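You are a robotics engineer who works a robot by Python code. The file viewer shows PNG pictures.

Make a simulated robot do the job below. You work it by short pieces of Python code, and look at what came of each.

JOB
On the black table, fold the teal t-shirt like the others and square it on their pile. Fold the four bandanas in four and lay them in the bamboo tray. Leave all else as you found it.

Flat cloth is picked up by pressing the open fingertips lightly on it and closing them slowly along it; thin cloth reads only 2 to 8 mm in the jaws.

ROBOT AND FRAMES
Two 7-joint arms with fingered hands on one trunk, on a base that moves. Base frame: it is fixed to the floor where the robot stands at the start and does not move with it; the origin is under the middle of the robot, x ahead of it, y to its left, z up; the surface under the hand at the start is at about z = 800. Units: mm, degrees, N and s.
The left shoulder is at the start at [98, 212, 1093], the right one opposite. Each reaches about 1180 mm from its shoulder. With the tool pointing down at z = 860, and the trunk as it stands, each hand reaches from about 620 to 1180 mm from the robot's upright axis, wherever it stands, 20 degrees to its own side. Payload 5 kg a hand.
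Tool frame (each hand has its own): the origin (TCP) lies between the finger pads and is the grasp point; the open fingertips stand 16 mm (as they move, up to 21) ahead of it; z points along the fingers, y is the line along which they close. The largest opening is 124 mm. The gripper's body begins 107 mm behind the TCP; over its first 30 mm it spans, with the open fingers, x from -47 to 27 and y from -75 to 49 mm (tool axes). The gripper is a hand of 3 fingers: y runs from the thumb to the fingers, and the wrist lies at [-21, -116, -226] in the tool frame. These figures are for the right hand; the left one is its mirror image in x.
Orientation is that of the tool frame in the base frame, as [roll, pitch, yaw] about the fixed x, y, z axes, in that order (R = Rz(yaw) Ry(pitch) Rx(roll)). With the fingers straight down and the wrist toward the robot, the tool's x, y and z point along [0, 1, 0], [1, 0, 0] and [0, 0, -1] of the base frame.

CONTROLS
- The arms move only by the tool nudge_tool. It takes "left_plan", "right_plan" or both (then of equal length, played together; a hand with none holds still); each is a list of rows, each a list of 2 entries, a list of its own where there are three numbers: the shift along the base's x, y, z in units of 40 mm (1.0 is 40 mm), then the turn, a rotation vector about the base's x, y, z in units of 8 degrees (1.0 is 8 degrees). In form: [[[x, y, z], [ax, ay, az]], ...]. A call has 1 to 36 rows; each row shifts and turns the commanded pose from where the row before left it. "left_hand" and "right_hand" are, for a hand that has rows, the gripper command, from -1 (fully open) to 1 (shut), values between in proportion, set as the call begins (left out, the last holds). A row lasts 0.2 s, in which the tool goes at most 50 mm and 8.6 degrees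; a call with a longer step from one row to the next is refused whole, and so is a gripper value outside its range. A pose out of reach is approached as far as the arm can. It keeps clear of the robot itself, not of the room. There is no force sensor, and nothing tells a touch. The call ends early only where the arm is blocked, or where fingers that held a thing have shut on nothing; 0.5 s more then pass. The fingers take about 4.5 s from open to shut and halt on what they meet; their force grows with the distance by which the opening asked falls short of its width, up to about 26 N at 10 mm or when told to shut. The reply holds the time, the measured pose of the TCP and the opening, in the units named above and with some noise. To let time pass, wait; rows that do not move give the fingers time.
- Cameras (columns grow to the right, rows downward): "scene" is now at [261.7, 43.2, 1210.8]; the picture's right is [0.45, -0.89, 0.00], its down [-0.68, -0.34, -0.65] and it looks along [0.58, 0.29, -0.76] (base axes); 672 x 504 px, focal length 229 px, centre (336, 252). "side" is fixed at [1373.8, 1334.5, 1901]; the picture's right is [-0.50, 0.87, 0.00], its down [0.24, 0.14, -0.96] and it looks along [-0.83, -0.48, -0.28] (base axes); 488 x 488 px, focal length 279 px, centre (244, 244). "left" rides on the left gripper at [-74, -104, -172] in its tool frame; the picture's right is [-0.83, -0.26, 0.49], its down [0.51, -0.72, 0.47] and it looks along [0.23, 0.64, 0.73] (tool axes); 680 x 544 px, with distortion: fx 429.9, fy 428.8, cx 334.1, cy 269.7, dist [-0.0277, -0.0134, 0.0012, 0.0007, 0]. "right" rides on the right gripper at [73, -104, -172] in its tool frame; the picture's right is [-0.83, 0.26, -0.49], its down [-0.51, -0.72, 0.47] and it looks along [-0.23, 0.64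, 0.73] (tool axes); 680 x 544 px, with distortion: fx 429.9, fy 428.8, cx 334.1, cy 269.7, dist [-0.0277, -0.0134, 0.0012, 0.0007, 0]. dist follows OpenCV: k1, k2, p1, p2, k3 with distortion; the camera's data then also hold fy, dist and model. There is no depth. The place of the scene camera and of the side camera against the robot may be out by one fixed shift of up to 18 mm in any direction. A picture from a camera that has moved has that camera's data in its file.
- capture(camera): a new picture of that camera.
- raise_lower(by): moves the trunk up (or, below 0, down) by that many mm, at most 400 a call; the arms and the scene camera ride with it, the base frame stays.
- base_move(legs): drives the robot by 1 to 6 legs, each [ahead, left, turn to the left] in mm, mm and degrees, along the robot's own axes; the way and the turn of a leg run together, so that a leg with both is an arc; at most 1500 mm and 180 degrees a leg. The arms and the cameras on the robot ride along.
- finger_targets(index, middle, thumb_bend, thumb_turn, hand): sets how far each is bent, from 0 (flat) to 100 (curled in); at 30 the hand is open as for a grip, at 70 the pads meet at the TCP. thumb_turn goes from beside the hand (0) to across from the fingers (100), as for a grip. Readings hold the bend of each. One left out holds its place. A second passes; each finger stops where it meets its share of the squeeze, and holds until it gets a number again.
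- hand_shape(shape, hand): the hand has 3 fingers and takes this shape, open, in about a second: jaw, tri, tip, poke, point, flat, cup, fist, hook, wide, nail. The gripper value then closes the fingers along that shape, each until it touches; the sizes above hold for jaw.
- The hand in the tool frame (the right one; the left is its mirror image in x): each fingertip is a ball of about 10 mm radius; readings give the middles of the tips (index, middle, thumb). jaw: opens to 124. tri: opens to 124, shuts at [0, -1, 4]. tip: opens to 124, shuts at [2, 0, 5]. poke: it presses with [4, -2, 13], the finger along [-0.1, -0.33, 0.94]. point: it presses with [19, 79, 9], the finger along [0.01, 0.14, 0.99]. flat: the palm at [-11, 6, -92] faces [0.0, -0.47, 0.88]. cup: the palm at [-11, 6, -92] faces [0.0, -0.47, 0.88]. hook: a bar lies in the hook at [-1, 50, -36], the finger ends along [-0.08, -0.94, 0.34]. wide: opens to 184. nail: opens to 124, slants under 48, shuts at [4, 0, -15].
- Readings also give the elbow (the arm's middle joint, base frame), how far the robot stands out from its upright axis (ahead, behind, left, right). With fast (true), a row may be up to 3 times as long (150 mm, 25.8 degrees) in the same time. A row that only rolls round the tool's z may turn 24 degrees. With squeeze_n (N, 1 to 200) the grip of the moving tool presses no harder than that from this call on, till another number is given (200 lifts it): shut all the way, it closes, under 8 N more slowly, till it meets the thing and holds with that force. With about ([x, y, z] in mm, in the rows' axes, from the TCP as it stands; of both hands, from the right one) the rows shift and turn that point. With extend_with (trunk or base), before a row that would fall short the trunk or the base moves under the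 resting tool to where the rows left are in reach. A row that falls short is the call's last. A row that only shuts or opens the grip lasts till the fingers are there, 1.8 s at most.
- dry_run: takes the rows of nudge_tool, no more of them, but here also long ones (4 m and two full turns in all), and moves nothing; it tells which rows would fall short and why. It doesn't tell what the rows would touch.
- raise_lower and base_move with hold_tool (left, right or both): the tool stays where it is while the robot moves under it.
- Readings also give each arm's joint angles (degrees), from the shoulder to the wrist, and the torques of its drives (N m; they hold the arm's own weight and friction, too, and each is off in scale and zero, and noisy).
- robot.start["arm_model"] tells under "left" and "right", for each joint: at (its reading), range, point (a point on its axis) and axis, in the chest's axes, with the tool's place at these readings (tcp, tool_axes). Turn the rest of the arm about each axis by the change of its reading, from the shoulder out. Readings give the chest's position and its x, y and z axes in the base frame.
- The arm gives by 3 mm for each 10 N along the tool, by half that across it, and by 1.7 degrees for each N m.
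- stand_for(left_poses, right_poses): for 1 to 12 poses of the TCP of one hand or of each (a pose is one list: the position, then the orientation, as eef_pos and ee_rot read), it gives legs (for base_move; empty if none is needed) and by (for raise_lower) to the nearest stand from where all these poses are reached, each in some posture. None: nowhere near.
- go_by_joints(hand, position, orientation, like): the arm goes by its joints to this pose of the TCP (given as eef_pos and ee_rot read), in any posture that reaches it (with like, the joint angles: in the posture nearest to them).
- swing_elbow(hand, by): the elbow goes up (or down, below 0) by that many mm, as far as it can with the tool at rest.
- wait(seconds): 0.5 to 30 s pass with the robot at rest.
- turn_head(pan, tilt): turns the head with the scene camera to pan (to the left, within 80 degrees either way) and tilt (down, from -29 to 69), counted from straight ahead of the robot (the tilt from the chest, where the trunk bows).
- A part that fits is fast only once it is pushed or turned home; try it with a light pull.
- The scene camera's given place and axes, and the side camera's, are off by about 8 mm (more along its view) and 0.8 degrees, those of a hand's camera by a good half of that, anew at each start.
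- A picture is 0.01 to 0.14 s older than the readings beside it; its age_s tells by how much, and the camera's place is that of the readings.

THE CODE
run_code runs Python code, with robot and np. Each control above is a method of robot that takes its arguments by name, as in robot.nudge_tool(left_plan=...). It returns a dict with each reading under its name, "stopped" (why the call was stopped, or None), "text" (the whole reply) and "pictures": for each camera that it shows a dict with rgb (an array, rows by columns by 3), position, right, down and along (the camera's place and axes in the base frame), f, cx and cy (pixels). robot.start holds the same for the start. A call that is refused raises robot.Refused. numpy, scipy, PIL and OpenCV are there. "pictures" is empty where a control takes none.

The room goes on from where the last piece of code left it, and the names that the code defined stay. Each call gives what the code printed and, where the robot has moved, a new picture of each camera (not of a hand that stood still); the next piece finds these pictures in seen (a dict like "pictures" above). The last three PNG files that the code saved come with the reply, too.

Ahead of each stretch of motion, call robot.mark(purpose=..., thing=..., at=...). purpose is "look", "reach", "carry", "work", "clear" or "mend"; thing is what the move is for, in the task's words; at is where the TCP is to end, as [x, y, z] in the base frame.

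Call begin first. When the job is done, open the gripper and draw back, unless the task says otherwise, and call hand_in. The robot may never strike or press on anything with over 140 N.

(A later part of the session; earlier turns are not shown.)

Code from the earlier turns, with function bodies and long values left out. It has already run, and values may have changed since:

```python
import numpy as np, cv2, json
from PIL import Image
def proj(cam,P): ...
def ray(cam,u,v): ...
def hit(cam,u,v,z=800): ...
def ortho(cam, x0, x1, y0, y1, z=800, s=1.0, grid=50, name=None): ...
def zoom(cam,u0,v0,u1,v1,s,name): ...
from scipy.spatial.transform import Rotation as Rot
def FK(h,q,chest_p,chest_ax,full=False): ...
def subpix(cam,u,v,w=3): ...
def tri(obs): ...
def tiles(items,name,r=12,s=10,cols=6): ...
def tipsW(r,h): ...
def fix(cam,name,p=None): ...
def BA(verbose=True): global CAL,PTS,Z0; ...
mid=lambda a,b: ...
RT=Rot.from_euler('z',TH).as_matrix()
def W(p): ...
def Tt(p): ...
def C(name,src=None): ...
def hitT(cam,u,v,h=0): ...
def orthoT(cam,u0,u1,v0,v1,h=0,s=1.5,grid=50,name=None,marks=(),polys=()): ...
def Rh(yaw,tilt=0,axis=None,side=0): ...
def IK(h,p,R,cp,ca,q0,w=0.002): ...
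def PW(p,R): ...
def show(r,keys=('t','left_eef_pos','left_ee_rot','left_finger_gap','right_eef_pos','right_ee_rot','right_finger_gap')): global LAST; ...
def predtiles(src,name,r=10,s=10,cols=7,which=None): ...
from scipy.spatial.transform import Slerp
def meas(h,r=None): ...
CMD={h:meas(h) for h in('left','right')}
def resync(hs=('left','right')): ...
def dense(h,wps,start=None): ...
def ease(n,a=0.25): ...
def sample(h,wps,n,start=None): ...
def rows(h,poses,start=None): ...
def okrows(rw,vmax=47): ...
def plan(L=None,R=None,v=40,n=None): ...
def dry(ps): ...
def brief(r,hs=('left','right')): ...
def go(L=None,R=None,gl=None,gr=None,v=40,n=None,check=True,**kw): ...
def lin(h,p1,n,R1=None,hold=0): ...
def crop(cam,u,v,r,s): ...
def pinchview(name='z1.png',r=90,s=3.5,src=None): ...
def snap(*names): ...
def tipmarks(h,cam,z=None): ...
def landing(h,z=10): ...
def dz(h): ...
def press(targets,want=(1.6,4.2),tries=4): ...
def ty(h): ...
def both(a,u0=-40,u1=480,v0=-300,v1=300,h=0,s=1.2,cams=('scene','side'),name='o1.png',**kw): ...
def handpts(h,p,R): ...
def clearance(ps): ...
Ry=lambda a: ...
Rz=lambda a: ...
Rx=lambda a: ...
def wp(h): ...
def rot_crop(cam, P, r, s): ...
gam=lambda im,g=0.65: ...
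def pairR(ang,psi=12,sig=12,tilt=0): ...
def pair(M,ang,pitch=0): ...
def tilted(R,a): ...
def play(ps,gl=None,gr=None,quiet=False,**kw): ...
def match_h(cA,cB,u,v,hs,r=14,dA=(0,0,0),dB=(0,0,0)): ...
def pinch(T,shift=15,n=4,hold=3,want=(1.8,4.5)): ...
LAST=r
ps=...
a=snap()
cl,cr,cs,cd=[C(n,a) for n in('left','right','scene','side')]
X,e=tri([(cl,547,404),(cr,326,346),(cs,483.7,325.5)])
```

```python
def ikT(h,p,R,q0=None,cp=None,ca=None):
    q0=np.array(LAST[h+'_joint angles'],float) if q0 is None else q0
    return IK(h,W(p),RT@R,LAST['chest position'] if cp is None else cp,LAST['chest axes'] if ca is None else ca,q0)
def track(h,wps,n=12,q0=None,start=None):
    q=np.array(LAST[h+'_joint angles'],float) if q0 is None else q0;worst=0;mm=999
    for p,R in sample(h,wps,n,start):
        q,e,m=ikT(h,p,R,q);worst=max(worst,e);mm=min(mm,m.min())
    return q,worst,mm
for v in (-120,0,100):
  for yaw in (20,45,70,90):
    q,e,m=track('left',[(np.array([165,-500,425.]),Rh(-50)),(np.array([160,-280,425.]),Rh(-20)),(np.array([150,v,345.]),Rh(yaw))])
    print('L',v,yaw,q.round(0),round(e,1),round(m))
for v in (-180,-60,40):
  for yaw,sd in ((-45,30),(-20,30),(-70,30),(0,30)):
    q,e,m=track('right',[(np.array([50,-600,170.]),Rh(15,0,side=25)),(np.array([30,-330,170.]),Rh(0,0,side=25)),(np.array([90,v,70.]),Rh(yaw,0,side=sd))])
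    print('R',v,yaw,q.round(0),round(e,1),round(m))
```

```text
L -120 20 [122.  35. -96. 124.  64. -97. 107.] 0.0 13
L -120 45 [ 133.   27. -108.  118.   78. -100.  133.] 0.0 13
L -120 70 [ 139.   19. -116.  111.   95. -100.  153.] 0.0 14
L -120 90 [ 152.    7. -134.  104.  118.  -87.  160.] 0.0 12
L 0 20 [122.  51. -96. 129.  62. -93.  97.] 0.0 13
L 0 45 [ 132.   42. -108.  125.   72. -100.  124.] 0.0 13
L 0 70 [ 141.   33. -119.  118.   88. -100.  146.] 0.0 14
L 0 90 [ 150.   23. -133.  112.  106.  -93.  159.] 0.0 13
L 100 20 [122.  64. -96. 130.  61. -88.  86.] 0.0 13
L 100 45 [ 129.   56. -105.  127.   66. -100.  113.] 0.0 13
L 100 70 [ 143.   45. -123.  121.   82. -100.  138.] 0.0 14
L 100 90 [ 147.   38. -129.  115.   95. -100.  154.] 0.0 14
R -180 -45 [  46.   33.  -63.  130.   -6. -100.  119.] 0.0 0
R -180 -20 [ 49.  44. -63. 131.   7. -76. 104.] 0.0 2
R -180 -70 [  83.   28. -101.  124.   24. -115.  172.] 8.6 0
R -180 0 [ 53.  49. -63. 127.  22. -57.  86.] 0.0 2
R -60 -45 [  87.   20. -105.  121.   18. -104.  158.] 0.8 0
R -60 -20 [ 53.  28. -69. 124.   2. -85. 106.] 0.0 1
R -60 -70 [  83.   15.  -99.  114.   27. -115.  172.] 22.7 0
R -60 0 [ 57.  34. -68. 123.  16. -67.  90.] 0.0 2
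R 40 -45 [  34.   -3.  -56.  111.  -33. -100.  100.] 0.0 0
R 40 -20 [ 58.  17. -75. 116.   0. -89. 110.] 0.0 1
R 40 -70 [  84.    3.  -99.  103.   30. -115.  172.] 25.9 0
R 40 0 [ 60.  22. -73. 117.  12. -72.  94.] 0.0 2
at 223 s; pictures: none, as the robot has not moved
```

```python
Lw=[(np.array([168,-590,415.]),Rh(-52)),(np.array([172,-430,428.]),Rh(-30)),(np.array([180,-250,425.]),Rh(10)),(np.array([190,-60,385.]),Rh(50)),(np.array([190,-30,350.]),Rh(65))]
Rw=[(np.array([85,-720,150.]),Rh(22,0,side=32)),(np.array([90,-600,185.]),Rh(15,0,side=28)),(np.array([100,-400,180.]),Rh(0,0,side=28)),(np.array([125,-230,130.]),Rh(-15,0,side=30))]
ps=plan(Lw,Rw,v=38)
print(len(ps['left']),clearance(ps),dry(ps))
print(np.round([np.r_[l[0],r_[0]] for l,r_ in zip(ps['left'],ps['right'])]))
```

```text
30 [195, 197, 200, 202, 202, 199, 201, 206, 212, 217, 219, 223, 226, 229, 230, 232, 233, 231, 230, 231, 233, 233, 232, 227, 219, 211, 203, 197, 192, 189] every row is in reach
left fingertips at the last pose, as now bent (base frame): [[644.0, 172.0, 1147.0], [620.0, 180.0, 1147.0], [631.0, 166.0, 1148.0]]
right fingertips at the last pose, as now bent (base frame): [[627.0, -29.0, 931.0], [625.0, -49.0, 919.0], [576.0, -30.0, 928.0]]
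[[ 165. -619.  342.   85. -744.   90.]
 [ 166. -617.  355.   85. -743.   99.]
 [ 166. -613.  373.   85. -740.  111.]
 [ 167. -606.  393.   85. -735.  126.]
 [ 168. -597.  410.   85. -728.  140.]
 [ 168. -582.  417.   85. -718.  152.]
 [ 169. -556.  421.   85. -701.  162.]
 [ 170. -522.  424.   86. -679.  171.]
 [ 171. -486.  427.   87. -654.  178.]
 [ 171. -450.  428.   89. -627.  183.]
 [ 172. -420.  428.   90. -603.  185.]
 [ 173. -393.  428.   91. -579.  185.]
 [ 174. -366.  428.   92. -556.  185.]
 [ 176. -341.  427.   93. -532.  184.]
 [ 177. -316.  427.   94. -508.  184.]
 [ 178. -291.  426.   95. -484.  183.]
 [ 179. -265.  425.   96. -460.  182.]
 [ 181. -238.  424.   98. -436.  182.]
 [ 182. -209.  422.   99. -413.  181.]
 [ 184. -178.  418.  101. -390.  179.]
 [ 186. -146.  412.  103. -367.  176.]
 [ 188. -117.  405.  106. -344.  172.]
 [ 189.  -90.  398.  109. -321.  165.]
 [ 190.  -69.  389.  112. -299.  158.]
 [ 190.  -55.  382.  116. -280.  151.]
 [ 190.  -45.  373.  119. -264.  144.]
 [ 190.  -39.  365.  121. -251.  139.]
 [ 190.  -34.  358.  123. -241.  135.]
 [ 190.  -31.  353.  124. -234.  132.]
 [ 190.  -30.  350.  125. -230.  130.]]
at 223 s; pictures: scene, side
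```

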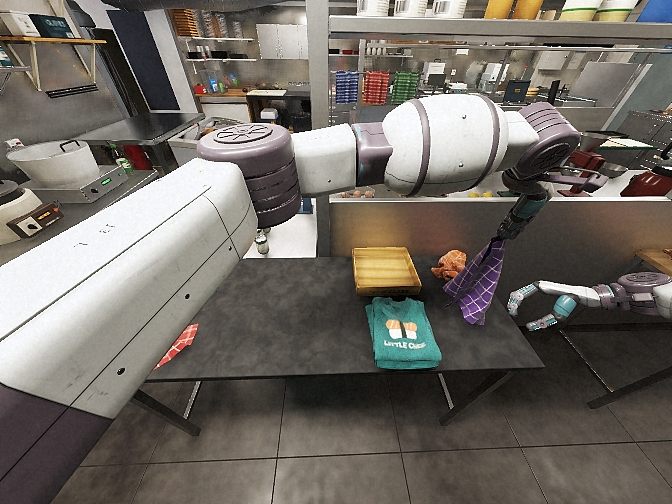

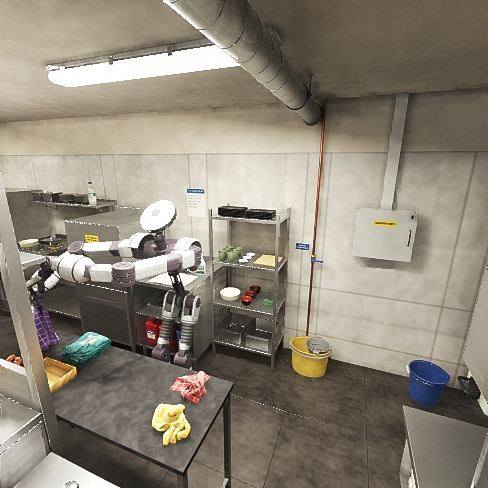

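```python
Lw[-1]=(np.array([190,-30,334.]),Rh(65))
ps=plan(Lw,Rw,v=38)
robot.mark(purpose='carry',thing='purple bandana to the free part of the table',at=list(W(Lw[-1][0])))
r=play(ps)
a=snap()
Image.fromarray(np.hstack([a['left']['rgb'],a['right']['rgb']])).save('h.png')
def cropP(cam,p,r,s):
    uv=proj(cam,W(np.array(p,float)));return crop(cam,uv[0],uv[1],r,s),(int(uv[0])-r,int(uv[1])-r)
i1,o1=cropP(C('scene',a),[180,-60,170],80,4);i2,o2=cropP(C('side',a),[180,-60,170],64,5)
Image.fromarray(np.hstack([i1,i2])).save('s.png');print(o1,o2)
```

```text
t229.4 left T [190.3 -30.8 334. ] dev [ 0.3 -0.8  0. ] [-0.   0.1  0.1] gap 0.0 bend [70.0, 71.0, 70.0, 100.0] tips [[199.2, -33.1, 329.6], [176.1, -21.1, 327.9], [186.0, -36.4, 330.1]] q [136, 31, -115, 112, 84, -101, 140] elb [-27. 271. 685.]
t229.4 right T [ 125.7 -229.7  130.4] dev [0.7 0.3 0.4] [-0.1  0.1 -0.2] gap 28.4 bend [60.0, 60.0, 61.0, 100.0] tips [[152.9, -226.9, 129.8], [146.6, -247.2, 118.1], [101.8, -220.8, 126.6]] q [91, 56, -99, 131, 20, -62, 121] elb [-133. -743.  413.]
(206, 199) (50, 285)
at 231 s; pictures: scene, right, left, side, h.png, s.png
```

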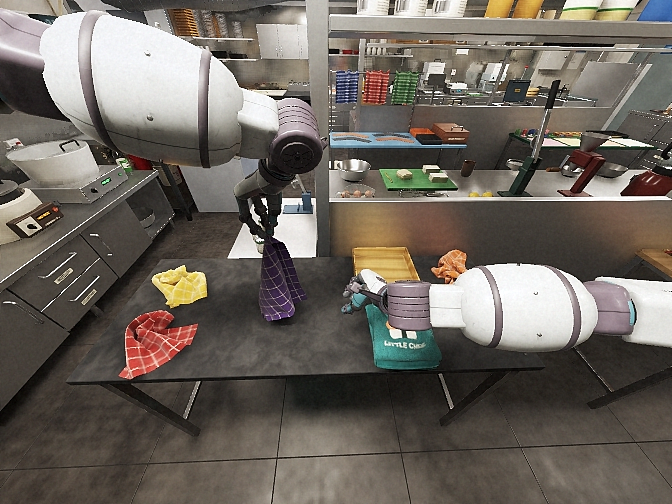

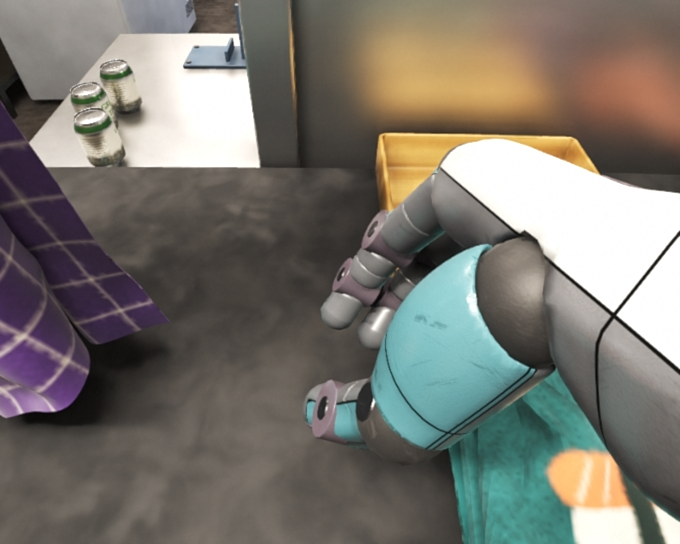

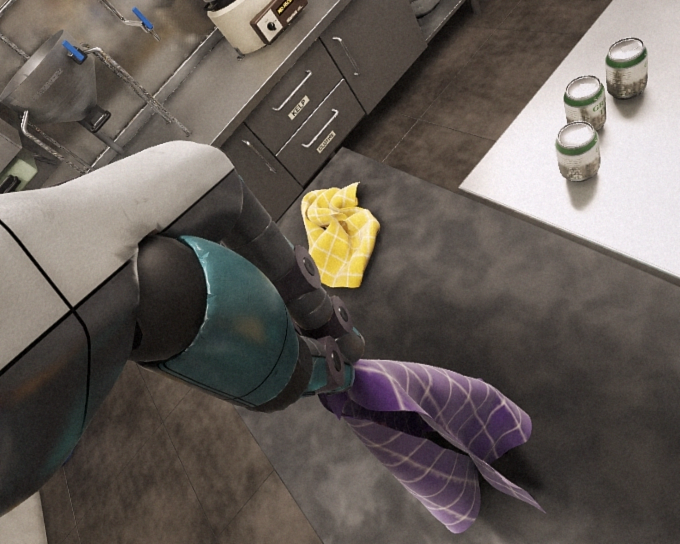

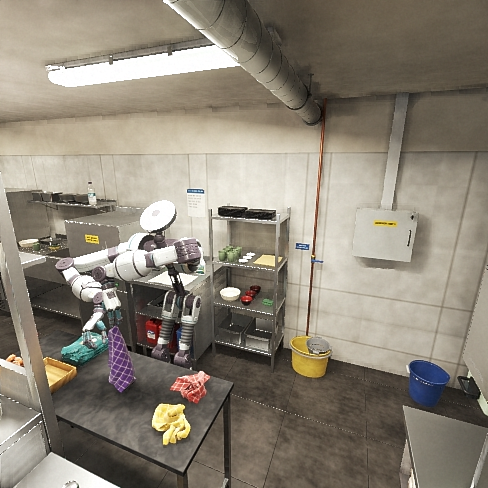

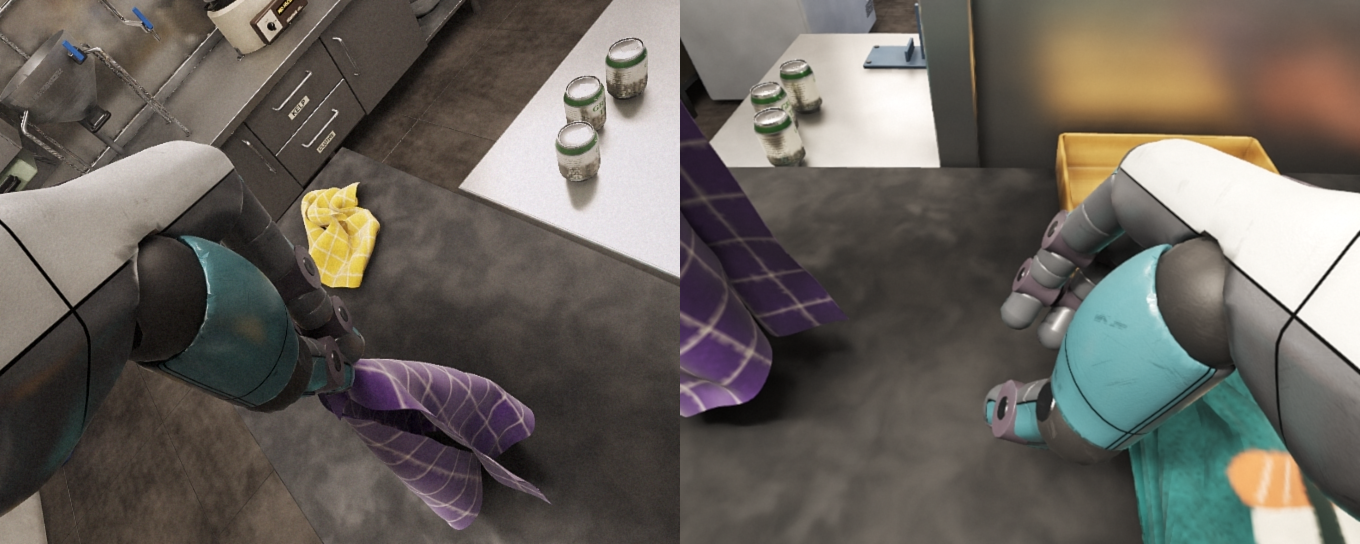

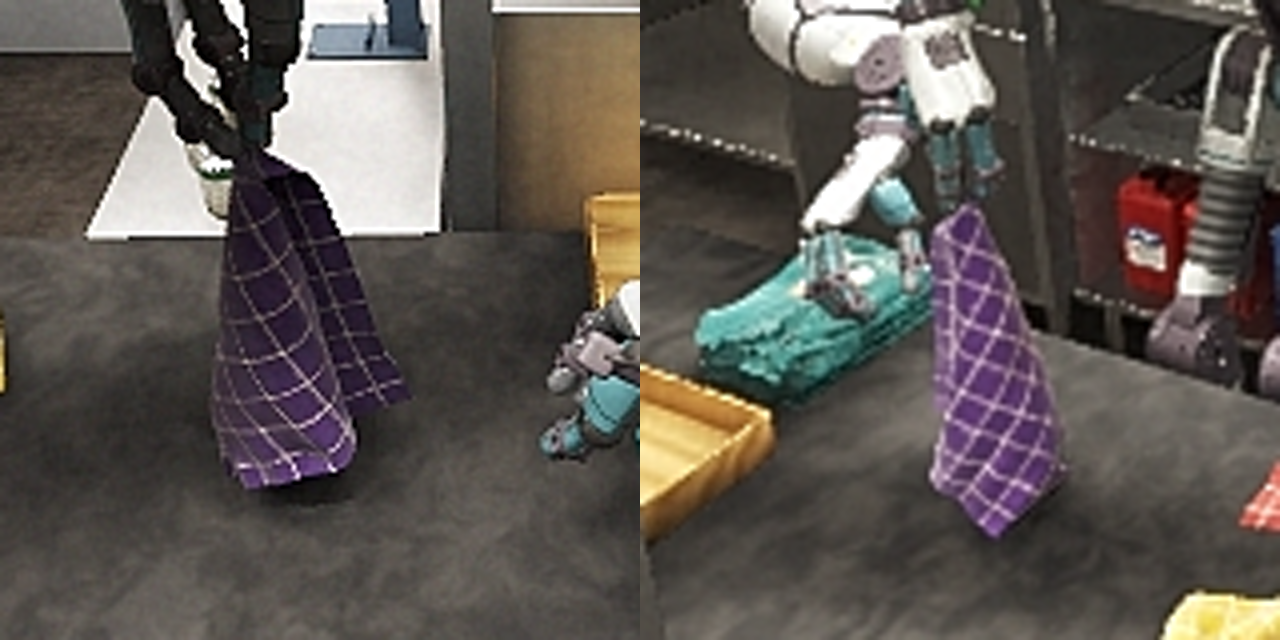

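```python
def mask(cam,col):
    hsv=cv2.cvtColor(cv2.GaussianBlur(cam['rgb'],(3,3),0),cv2.COLOR_RGB2HSV);H,S,V=[hsv[...,i].astype(int) for i in range(3)]
    if col=='purple': m=(H>125)&(H<160)&(S>70)&(V>30)
    if col=='orange': m=(H>4)&(H<16)&(S>120)&(V>60)
    if col=='red': m=((H<6)|(H>172))&(S>110)&(V>45)
    if col=='yellow': m=(H>20)&(H<32)&(S>110)&(V>70)
    return cv2.morphologyEx(m.astype(np.uint8),cv2.MORPH_OPEN,np.ones((2,2),np.uint8))
def extreme(cam,col,d,box):
    m=mask(cam,col);x0,y0,x1,y1=box;ys,xs=np.nonzero(m[y0:y1,x0:x1]);i=np.argmax(xs*d[0]+ys*d[1]);return xs[i]+x0,ys[i]+y0
for k in range(6):
    a=snap('left','right')
    pl=extreme(a['left'],'purple',(1,.8),(480,460,600,544));pr=extreme(a['right'],'purple',(1,.3),(60,250,260,400))
    X,e=tri([(C('left',a),*pl),(C('right',a),*pr)]);print(pl,pr,Tt(X).round(0),e)
Image.fromarray(np.hstack([crop(a['left'],490,470,80,4),crop(a['right'],110,300,80,4)])).save('h.png')
```

```text
Traceback (most recent call last):
  File "code99", line 12, in <module>
    pl=extreme(a['left'],'purple',(1,.8),(480,460,600,544));pr=extreme(a['right'],'purple',(1,.3),(60,250,260,400))
  File "code99", line 9, in extreme
    m=mask(cam,col);x0,y0,x1,y1=box;ys,xs=np.nonzero(m[y0:y1,x0:x1]);i=np.argmax(xs*d[0]+ys*d[1]);return xs[i]+x0,ys[i]+y0
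                                                                       ~~~~~~~~~^^^^^^^^^^^^^^^^^
ValueError: attempt to get argmax of an empty sequence
at 232 s; pictures: none, as the robot has not moved
```

```python
print(a['left']['rgb'][470,500],a['left']['rgb'][480,450],a['right']['rgb'][300,110],a['right']['rgb'][350,30])
print(cv2.cvtColor(a['left']['rgb'][480:481,450:451],cv2.COLOR_RGB2HSV),cv2.cvtColor(a['right']['rgb'][300:301,110:111],cv2.COLOR_RGB2HSV))
Image.fromarray(np.hstack([a['left']['rgb'],a['right']['rgb']])).save('h.png')
```

```text
[93 81 85] [96 78 89] [50 34 56] [ 86  53 107]
[[[162  48  96]]] [[[142 100  56]]]
at 232 s; pictures: h.png
```

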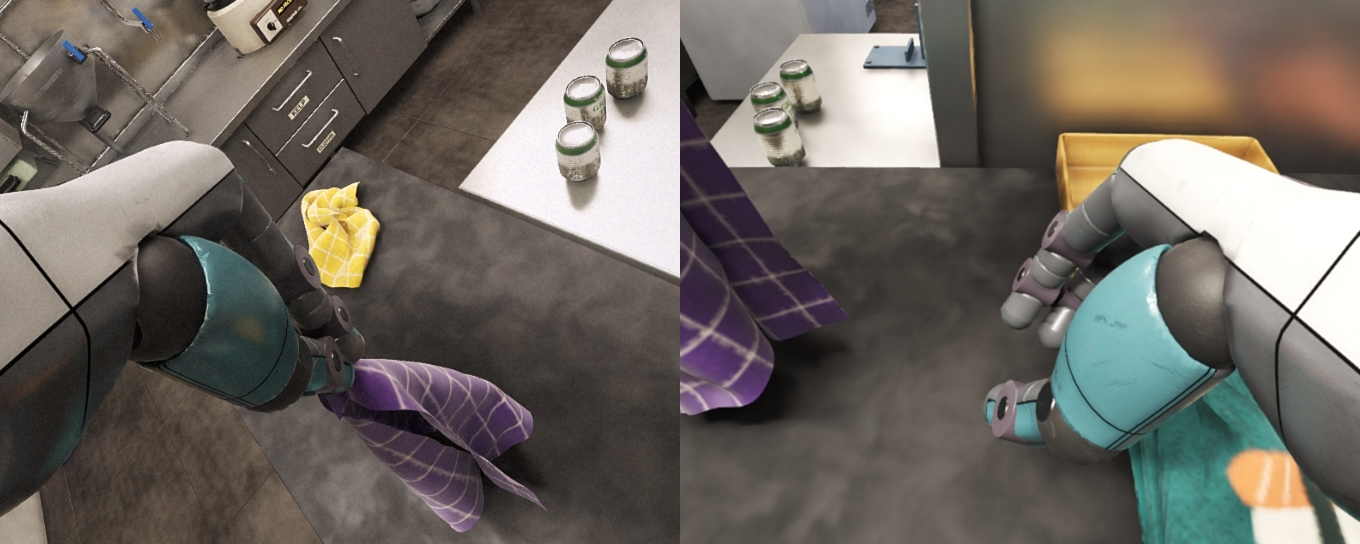

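```python
cl,cr=C('left',a),C('right',a)
Image.fromarray(np.hstack([crop(a['left'],490,470,80,4),crop(a['right'],110,300,80,4)])).save('h.png')
X,e=tri([(cl,546,509),(cr,170,317)]);D=Tt(X);print('D',D.round(0),e)
def epi(c1,u,v,c2,hs):
    return [(h,proj(c2,W(hitT(c1,u,v,h))).round(0).tolist(),hitT(c1,u,v,h).round(0).tolist()) for h in hs]
print(epi(cr,98,342,cl,(20,30,40,50,60)))
print(epi(cr,108,255,cl,(80,90,100,110,120,130)))
```

```text
D [ 196. -108.   62.] [np.float64(1.0), np.float64(1.0)]
[(20, [494.0, 455.0], [200.0, -38.0, 20.0]), (30, [493.0, 462.0], [194.0, -45.0, 30.0]), (40, [492.0, 470.0], [188.0, -51.0, 40.0]), (50, [491.0, 479.0], [182.0, -57.0, 50.0]), (60, [490.0, 488.0], [176.0, -63.0, 60.0])]
[(80, [523.0, 425.0], [239.0, -56.0, 80.0]), (90, [522.0, 436.0], [230.0, -63.0, 90.0]), (100, [520.0, 448.0], [221.0, -70.0, 100.0]), (110, [519.0, 461.0], [212.0, -77.0, 110.0]), (120, [517.0, 475.0], [203.0, -84.0, 120.0]), (130, [515.0, 490.0], [194.0, -92.0, 130.0])]
at 232 s; pictures: h.png
```

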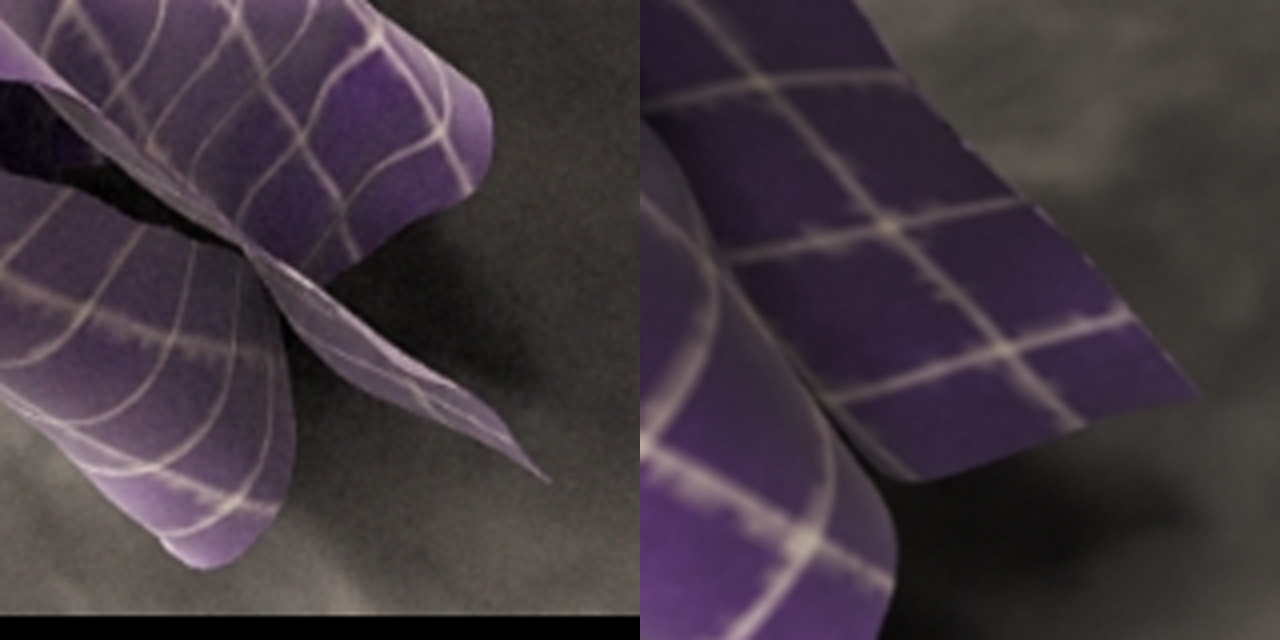

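```python
robot.mark(purpose='reach',thing='purple bandana, hanging corner',at=list(W(np.array([197,-87,74.]))))
r=go(None,[(np.array([185,-175,95.]),Rh(-3,0,side=30)),(np.array([198,-130,80.]),Rh(2,0,side=30))],gr=0.45,v=28)
a=snap('left','right')
Image.fromarray(np.hstack([crop(a['left'],540,470,100,3.2),crop(a['right'],290,350,100,3.2)])).save('h.png')
```

```text
t233.5 right T [ 198.7 -129.7   80.6] dev [0.7 0.3 0.6] [ 0.  -0.2 -0.1] gap 32.5 bend [59.0, 59.0, 59.0, 100.0] tips [[224.9, -119.3, 80.7], [225.7, -140.3, 68.3], [171.3, -128.8, 77.0]] q [93, 42, -103, 112, 27, -43, 107] elb [ -55. -662.  402.]
at 234 s; pictures: scene, right, side, h.png
```

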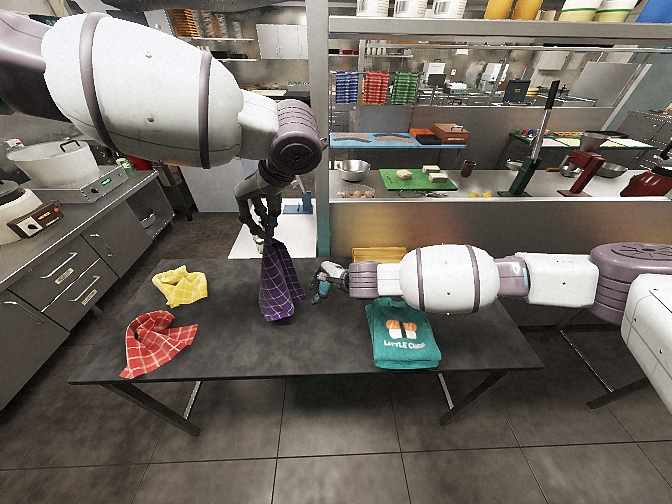

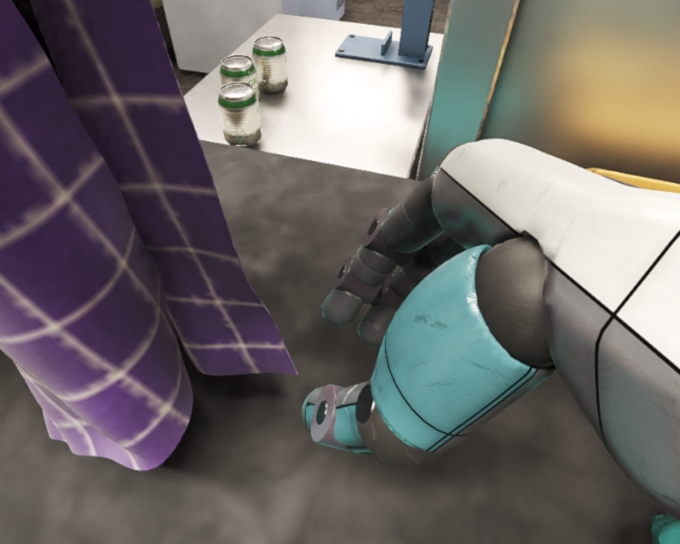

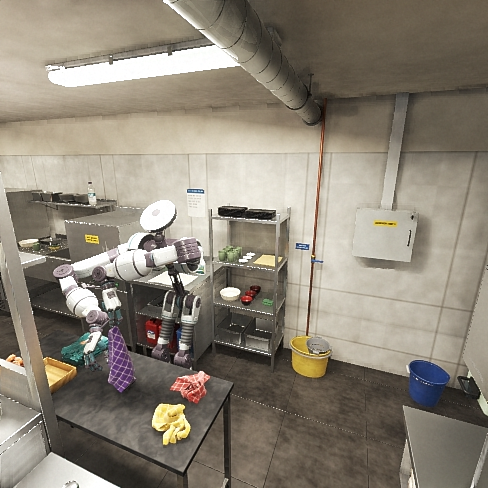

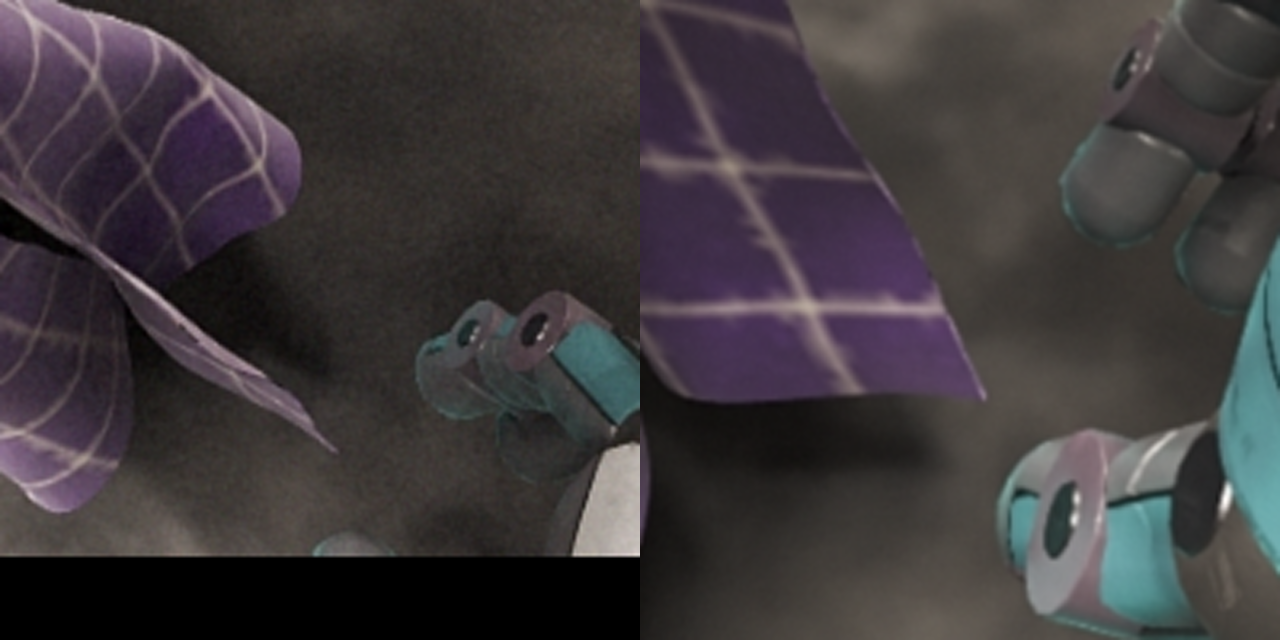

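```python
X,e=tri([(cr,170,317),(C('right',a),298,375)]);print(Tt(X).round(0),e)
X,e=tri([(cr,121,307.5),(C('right',a),242.5,346.5)]);G=Tt(X);print(G.round(0),e)
X,e=tri([(C('left',a),545,511),(C('right',a),298,375)]);print(Tt(X).round(0),e)
r=go(None,[(np.array([197,-87,75.]),None)],v=16,quiet=True)
r=play({'right':lin('right',CMD['right'][0],1,hold=4)},None,1)
a=snap('left','right')
Image.fromarray(np.hstack([crop(a['left'],520,460,100,3.2),crop(a['right'],310,360,100,3.2)])).save('h.png')
```

```text
[ 193. -110.   65.] [np.float64(1.3), np.float64(1.3)]
[193. -80.  77.] [np.float64(0.4), np.float64(0.4)]
[ 194. -107.   61.] [np.float64(0.5), np.float64(0.5)]
t237.6 right T [198.1 -87.1  75.4] dev [ 1.1 -0.1  0.4] [ 0.  -0.2 -0.2] gap 0.0 bend [69.0, 72.0, 70.0, 100.0] tips [[202.3, -77.3, 75.1], [198.5, -99.6, 64.6], [189.3, -86.9, 70.6]] q [92, 37, -102, 111, 26, -46, 109] elb [ -35. -629.  387.]
at 238 s; pictures: scene, right, side, h.png
```

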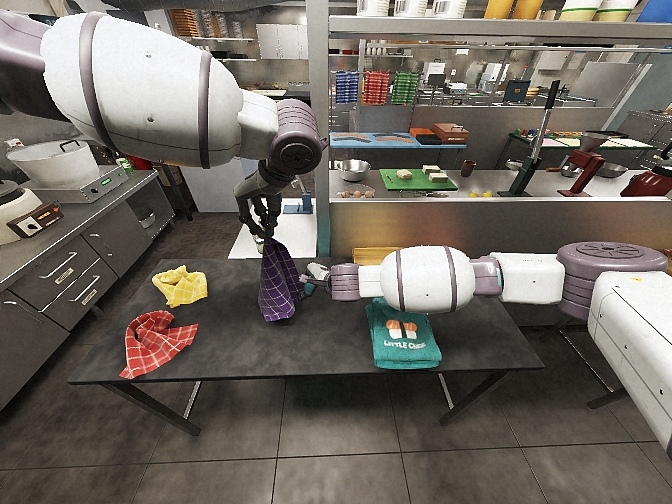

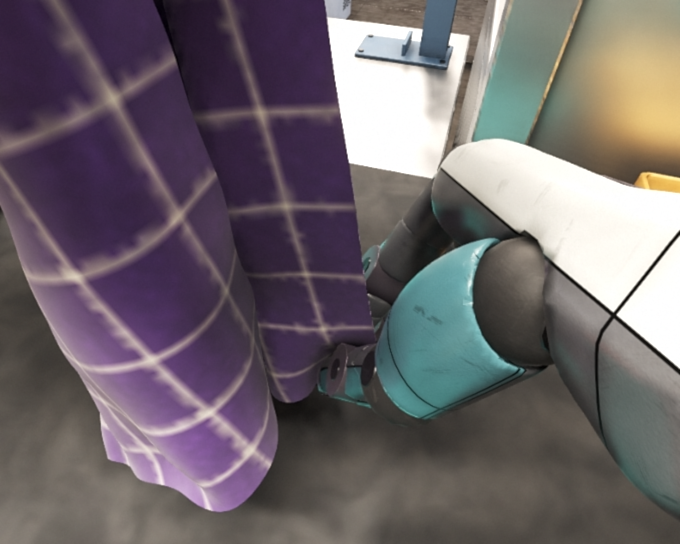

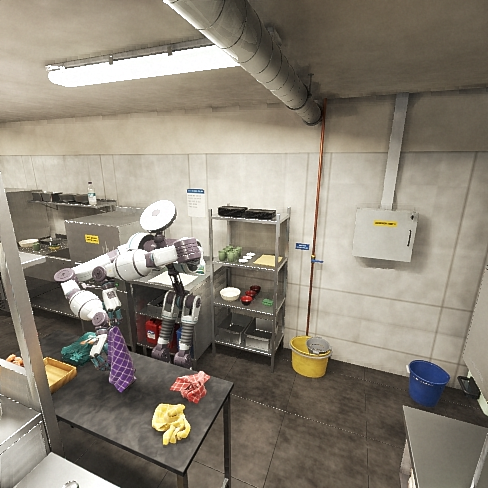

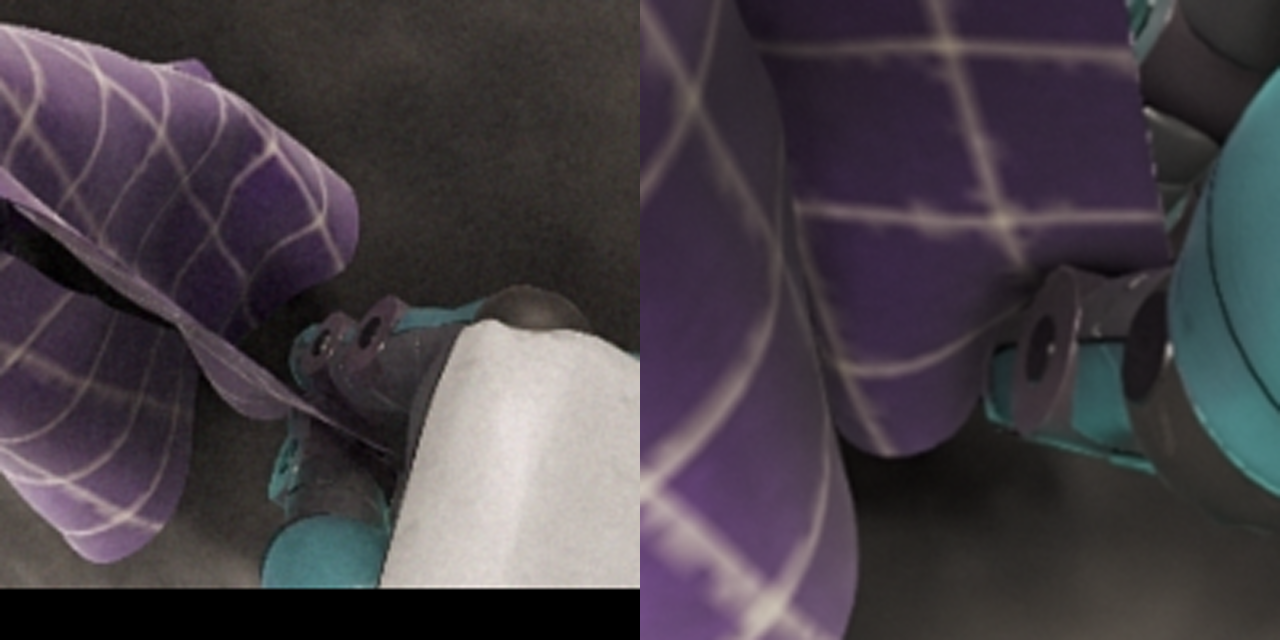

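```python
def arcwp(L1,RL1,rel1,RR1,n=6,dip=0):
    L0,RL0=CMD['left'];R0,RR0=CMD['right'];rel0=R0-L0;rel1=np.array(rel1,float)
    gl=Slerp([0,1],Rot.from_matrix([RL0,RL1]));gr=Slerp([0,1],Rot.from_matrix([RR0,RR1]))
    m0,m1=np.linalg.norm(rel0),np.linalg.norm(rel1);a0,a1=rel0/m0,rel1/m1;w=np.arccos(np.clip(a0@a1,-1,1))
    def at(s):
        d=(np.sin((1-s)*w)*a0+np.sin(s*w)*a1)/np.sin(w);m=m0+(m1-m0)*s-dip*np.sin(np.pi*s)
        L=L0+(np.array(L1,float)-L0)*s
        return (L,gl(s).as_matrix()),(L+d*m,gr(s).as_matrix())
    return at
def fromfun(at,v=40):
    k=3
    while True:
        P=[at(float(np.clip(s,0,1))) for s in ease(k)];ps={'left':[p[0] for p in P],'right':[p[1] for p in P]}
        if all(okrows(rows(h,ps[h]),v) for h in ps): return ps
        k+=1
ps=fromfun(arcwp([110,53,320],Rh(-30),[0,-246,0],Rh(10),dip=15),v=40)
print(len(ps['left']),clearance(ps),dry(ps))
```

```text
15 [103, 102, 100, 101, 105, 113, 117, 105, 99, 99, 104, 114, 123, 130, 133] every row is in reach
left fingertips at the last pose, as now bent (base frame): [[542.0, 233.0, 1116.0], [552.0, 257.0, 1116.0], [537.0, 247.0, 1117.0]]
right fingertips at the last pose, as now bent (base frame): [[582.0, 8.0, 1116.0], [586.0, -16.0, 1118.0], [573.0, -5.0, 1117.0]]
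at 238 s; pictures: scene, side
```

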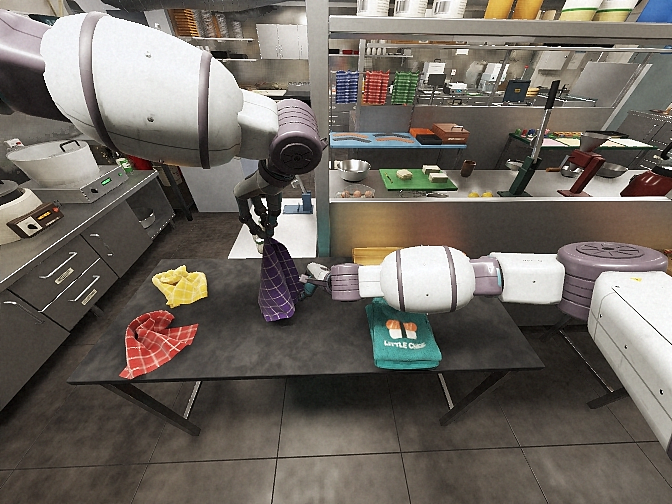

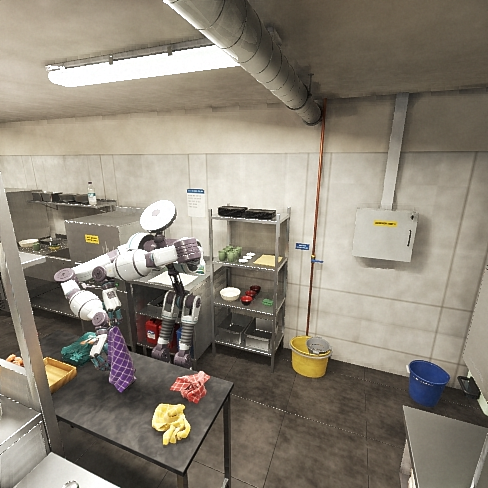

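```python
robot.mark(purpose='work',thing='spread the purple bandana',at=list(W(np.array([110,-193,320.]))))
r=play(ps)
a=snap()
def look2(p,r1=80,r2=64):
    i1,o1=cropP(C('scene',a),p,r1,640/(2*r1));i2,o2=cropP(C('side',a),p,r2,640/(2*r2))
    Image.fromarray(np.hstack([i1[:640,:640],i2[:640,:640]])).save('s.png');return o1,o2
print(look2([110,-70,180],100,64))
```

```text
t241.4 left T [110.1  52.5 319.7] dev [ 0.1 -0.5 -0.3] [0.  0.1 0.1] gap 0.0 bend [70.0, 71.0, 70.0, 100.0] tips [[107.1, 43.9, 315.3], [121.0, 65.9, 313.6], [105.0, 57.4, 315.8]] q [141, 68, -121, 131, 75, -51, 39] elb [-233.  487.  605.]
t241.4 right T [ 110.4 -192.3  320. ] dev [0.4 0.7 0. ] [ 0.2 -0.2 -0. ] gap 0.0 bend [69.0, 72.0, 70.0, 100.0] tips [[113.4, -183.3, 314.9], [113.2, -208.2, 316.8], [102.6, -196.3, 317.1]] q [126, 43, -103, 132, 60, -75, 86] elb [ -56. -668.  612.]
((187, 196), (59, 275))
at 243 s; pictures: scene, right, left, side, s.png
```

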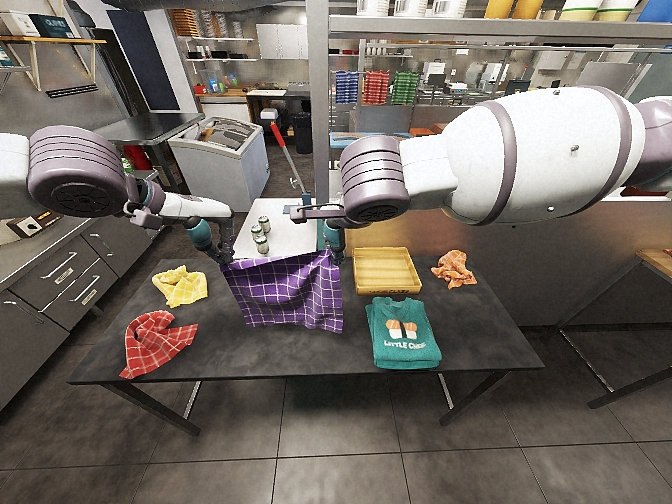

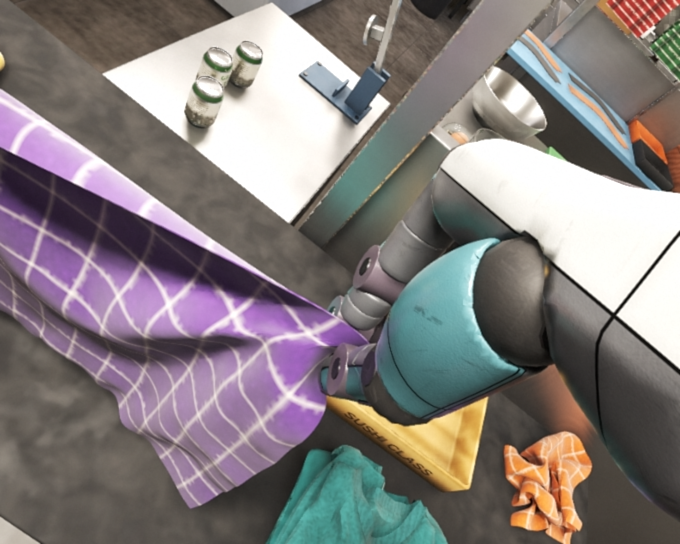

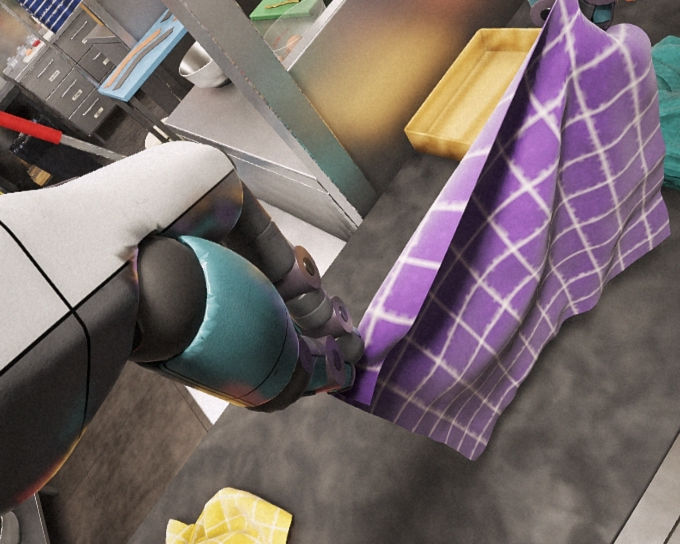

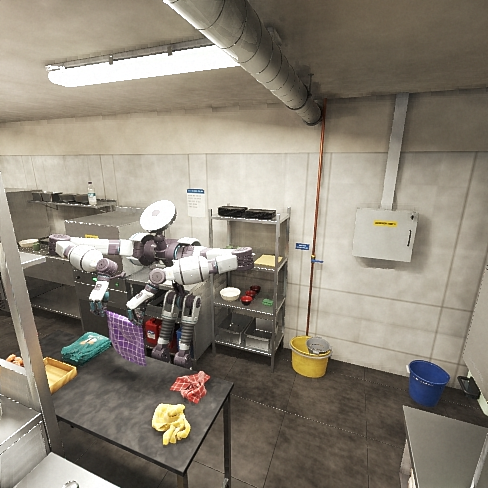

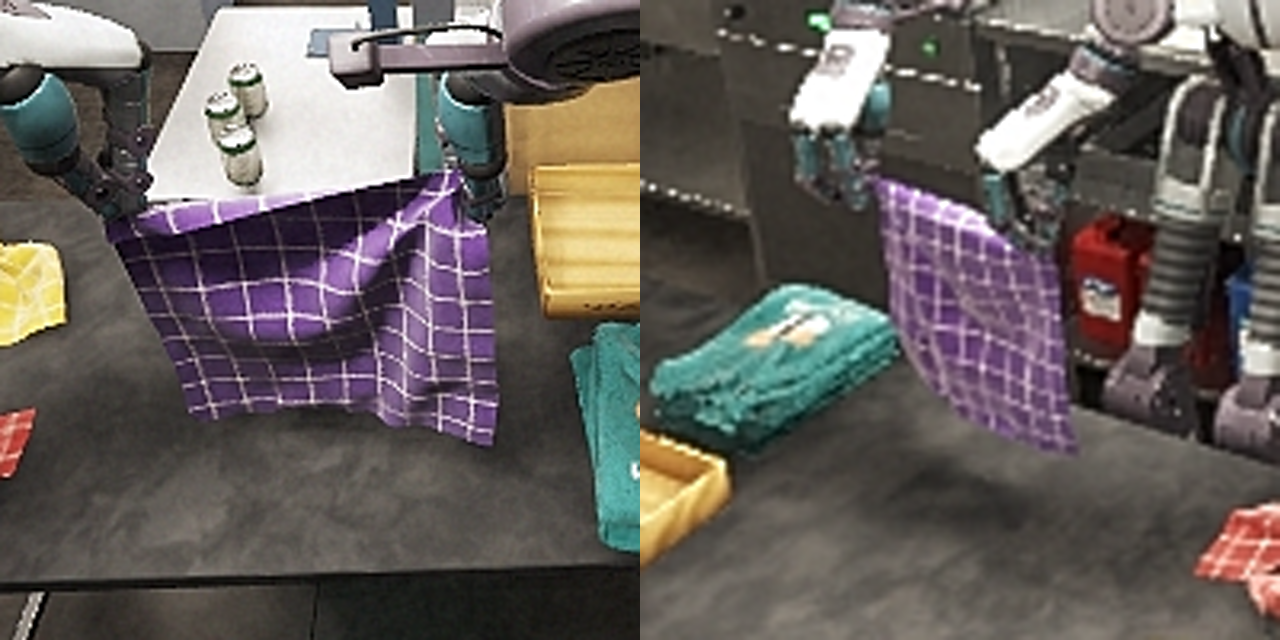

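```python
def two(path,vl,vr,RL=None,RR=None):
    L=[(np.array([u,vl,h-6.]),None) for u,h in path];R=[(np.array([u,vr,h+0.]),None) for u,h in path]
    if RL is not None:
        n=len(path);gl=Slerp([0,1],Rot.from_matrix([CMD['left'][1],RL]));gr=Slerp([0,1],Rot.from_matrix([CMD['right'][1],RR]))
        L=[(p,gl((i+1)/n).as_matrix()) for i,(p,_) in enumerate(L)];R=[(p,gr((i+1)/n).as_matrix()) for i,(p,_) in enumerate(R)]
    return L,R
L,R=two([(135,280),(190,225),(255,170),(325,128)],53,-193)
robot.mark(purpose='work',thing='lay the purple bandana flat',at=list(W(R[-1][0])))
r=go(L,R,v=32)
a=snap()
Image.fromarray(np.hstack([orthoT(C('scene',a),-20,380,-280,140,h=0,s=1.5),orthoT(C('left',a),-20,380,-280,140,h=-4,s=1.5),orthoT(C('right',a),-20,380,-280,140,h=4,s=1.5)])).save('o1.png')
print(look2([220,-70,50],70,50))
```

```text
t246.7 left T [325.3  52.9 123.6] dev [ 0.3 -0.1  1.6] [ 0.1 -0.   0.1] gap 0.0 bend [70.0, 71.0, 70.0, 100.0] tips [[322.3, 44.3, 119.2], [336.3, 66.3, 117.5], [320.2, 57.8, 119.7]] q [117, 47, -121, 94, 75, -29, 28] elb [-72. 384. 541.]
t246.7 right T [ 325.8 -192.9  129.4] dev [0.8 0.1 1.4] [ 0.1 -0.1 -0. ] gap 0.0 bend [69.0, 72.0, 70.0, 100.0] tips [[328.8, -184.0, 124.3], [328.6, -208.9, 126.3], [317.9, -196.9, 126.5]] q [110, 32, -110, 96, 50, -53, 74] elb [   6. -594.  506.]
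((225, 224), (60, 323))
at 247 s; pictures: scene, right, left, side, o1.png, s.png
```

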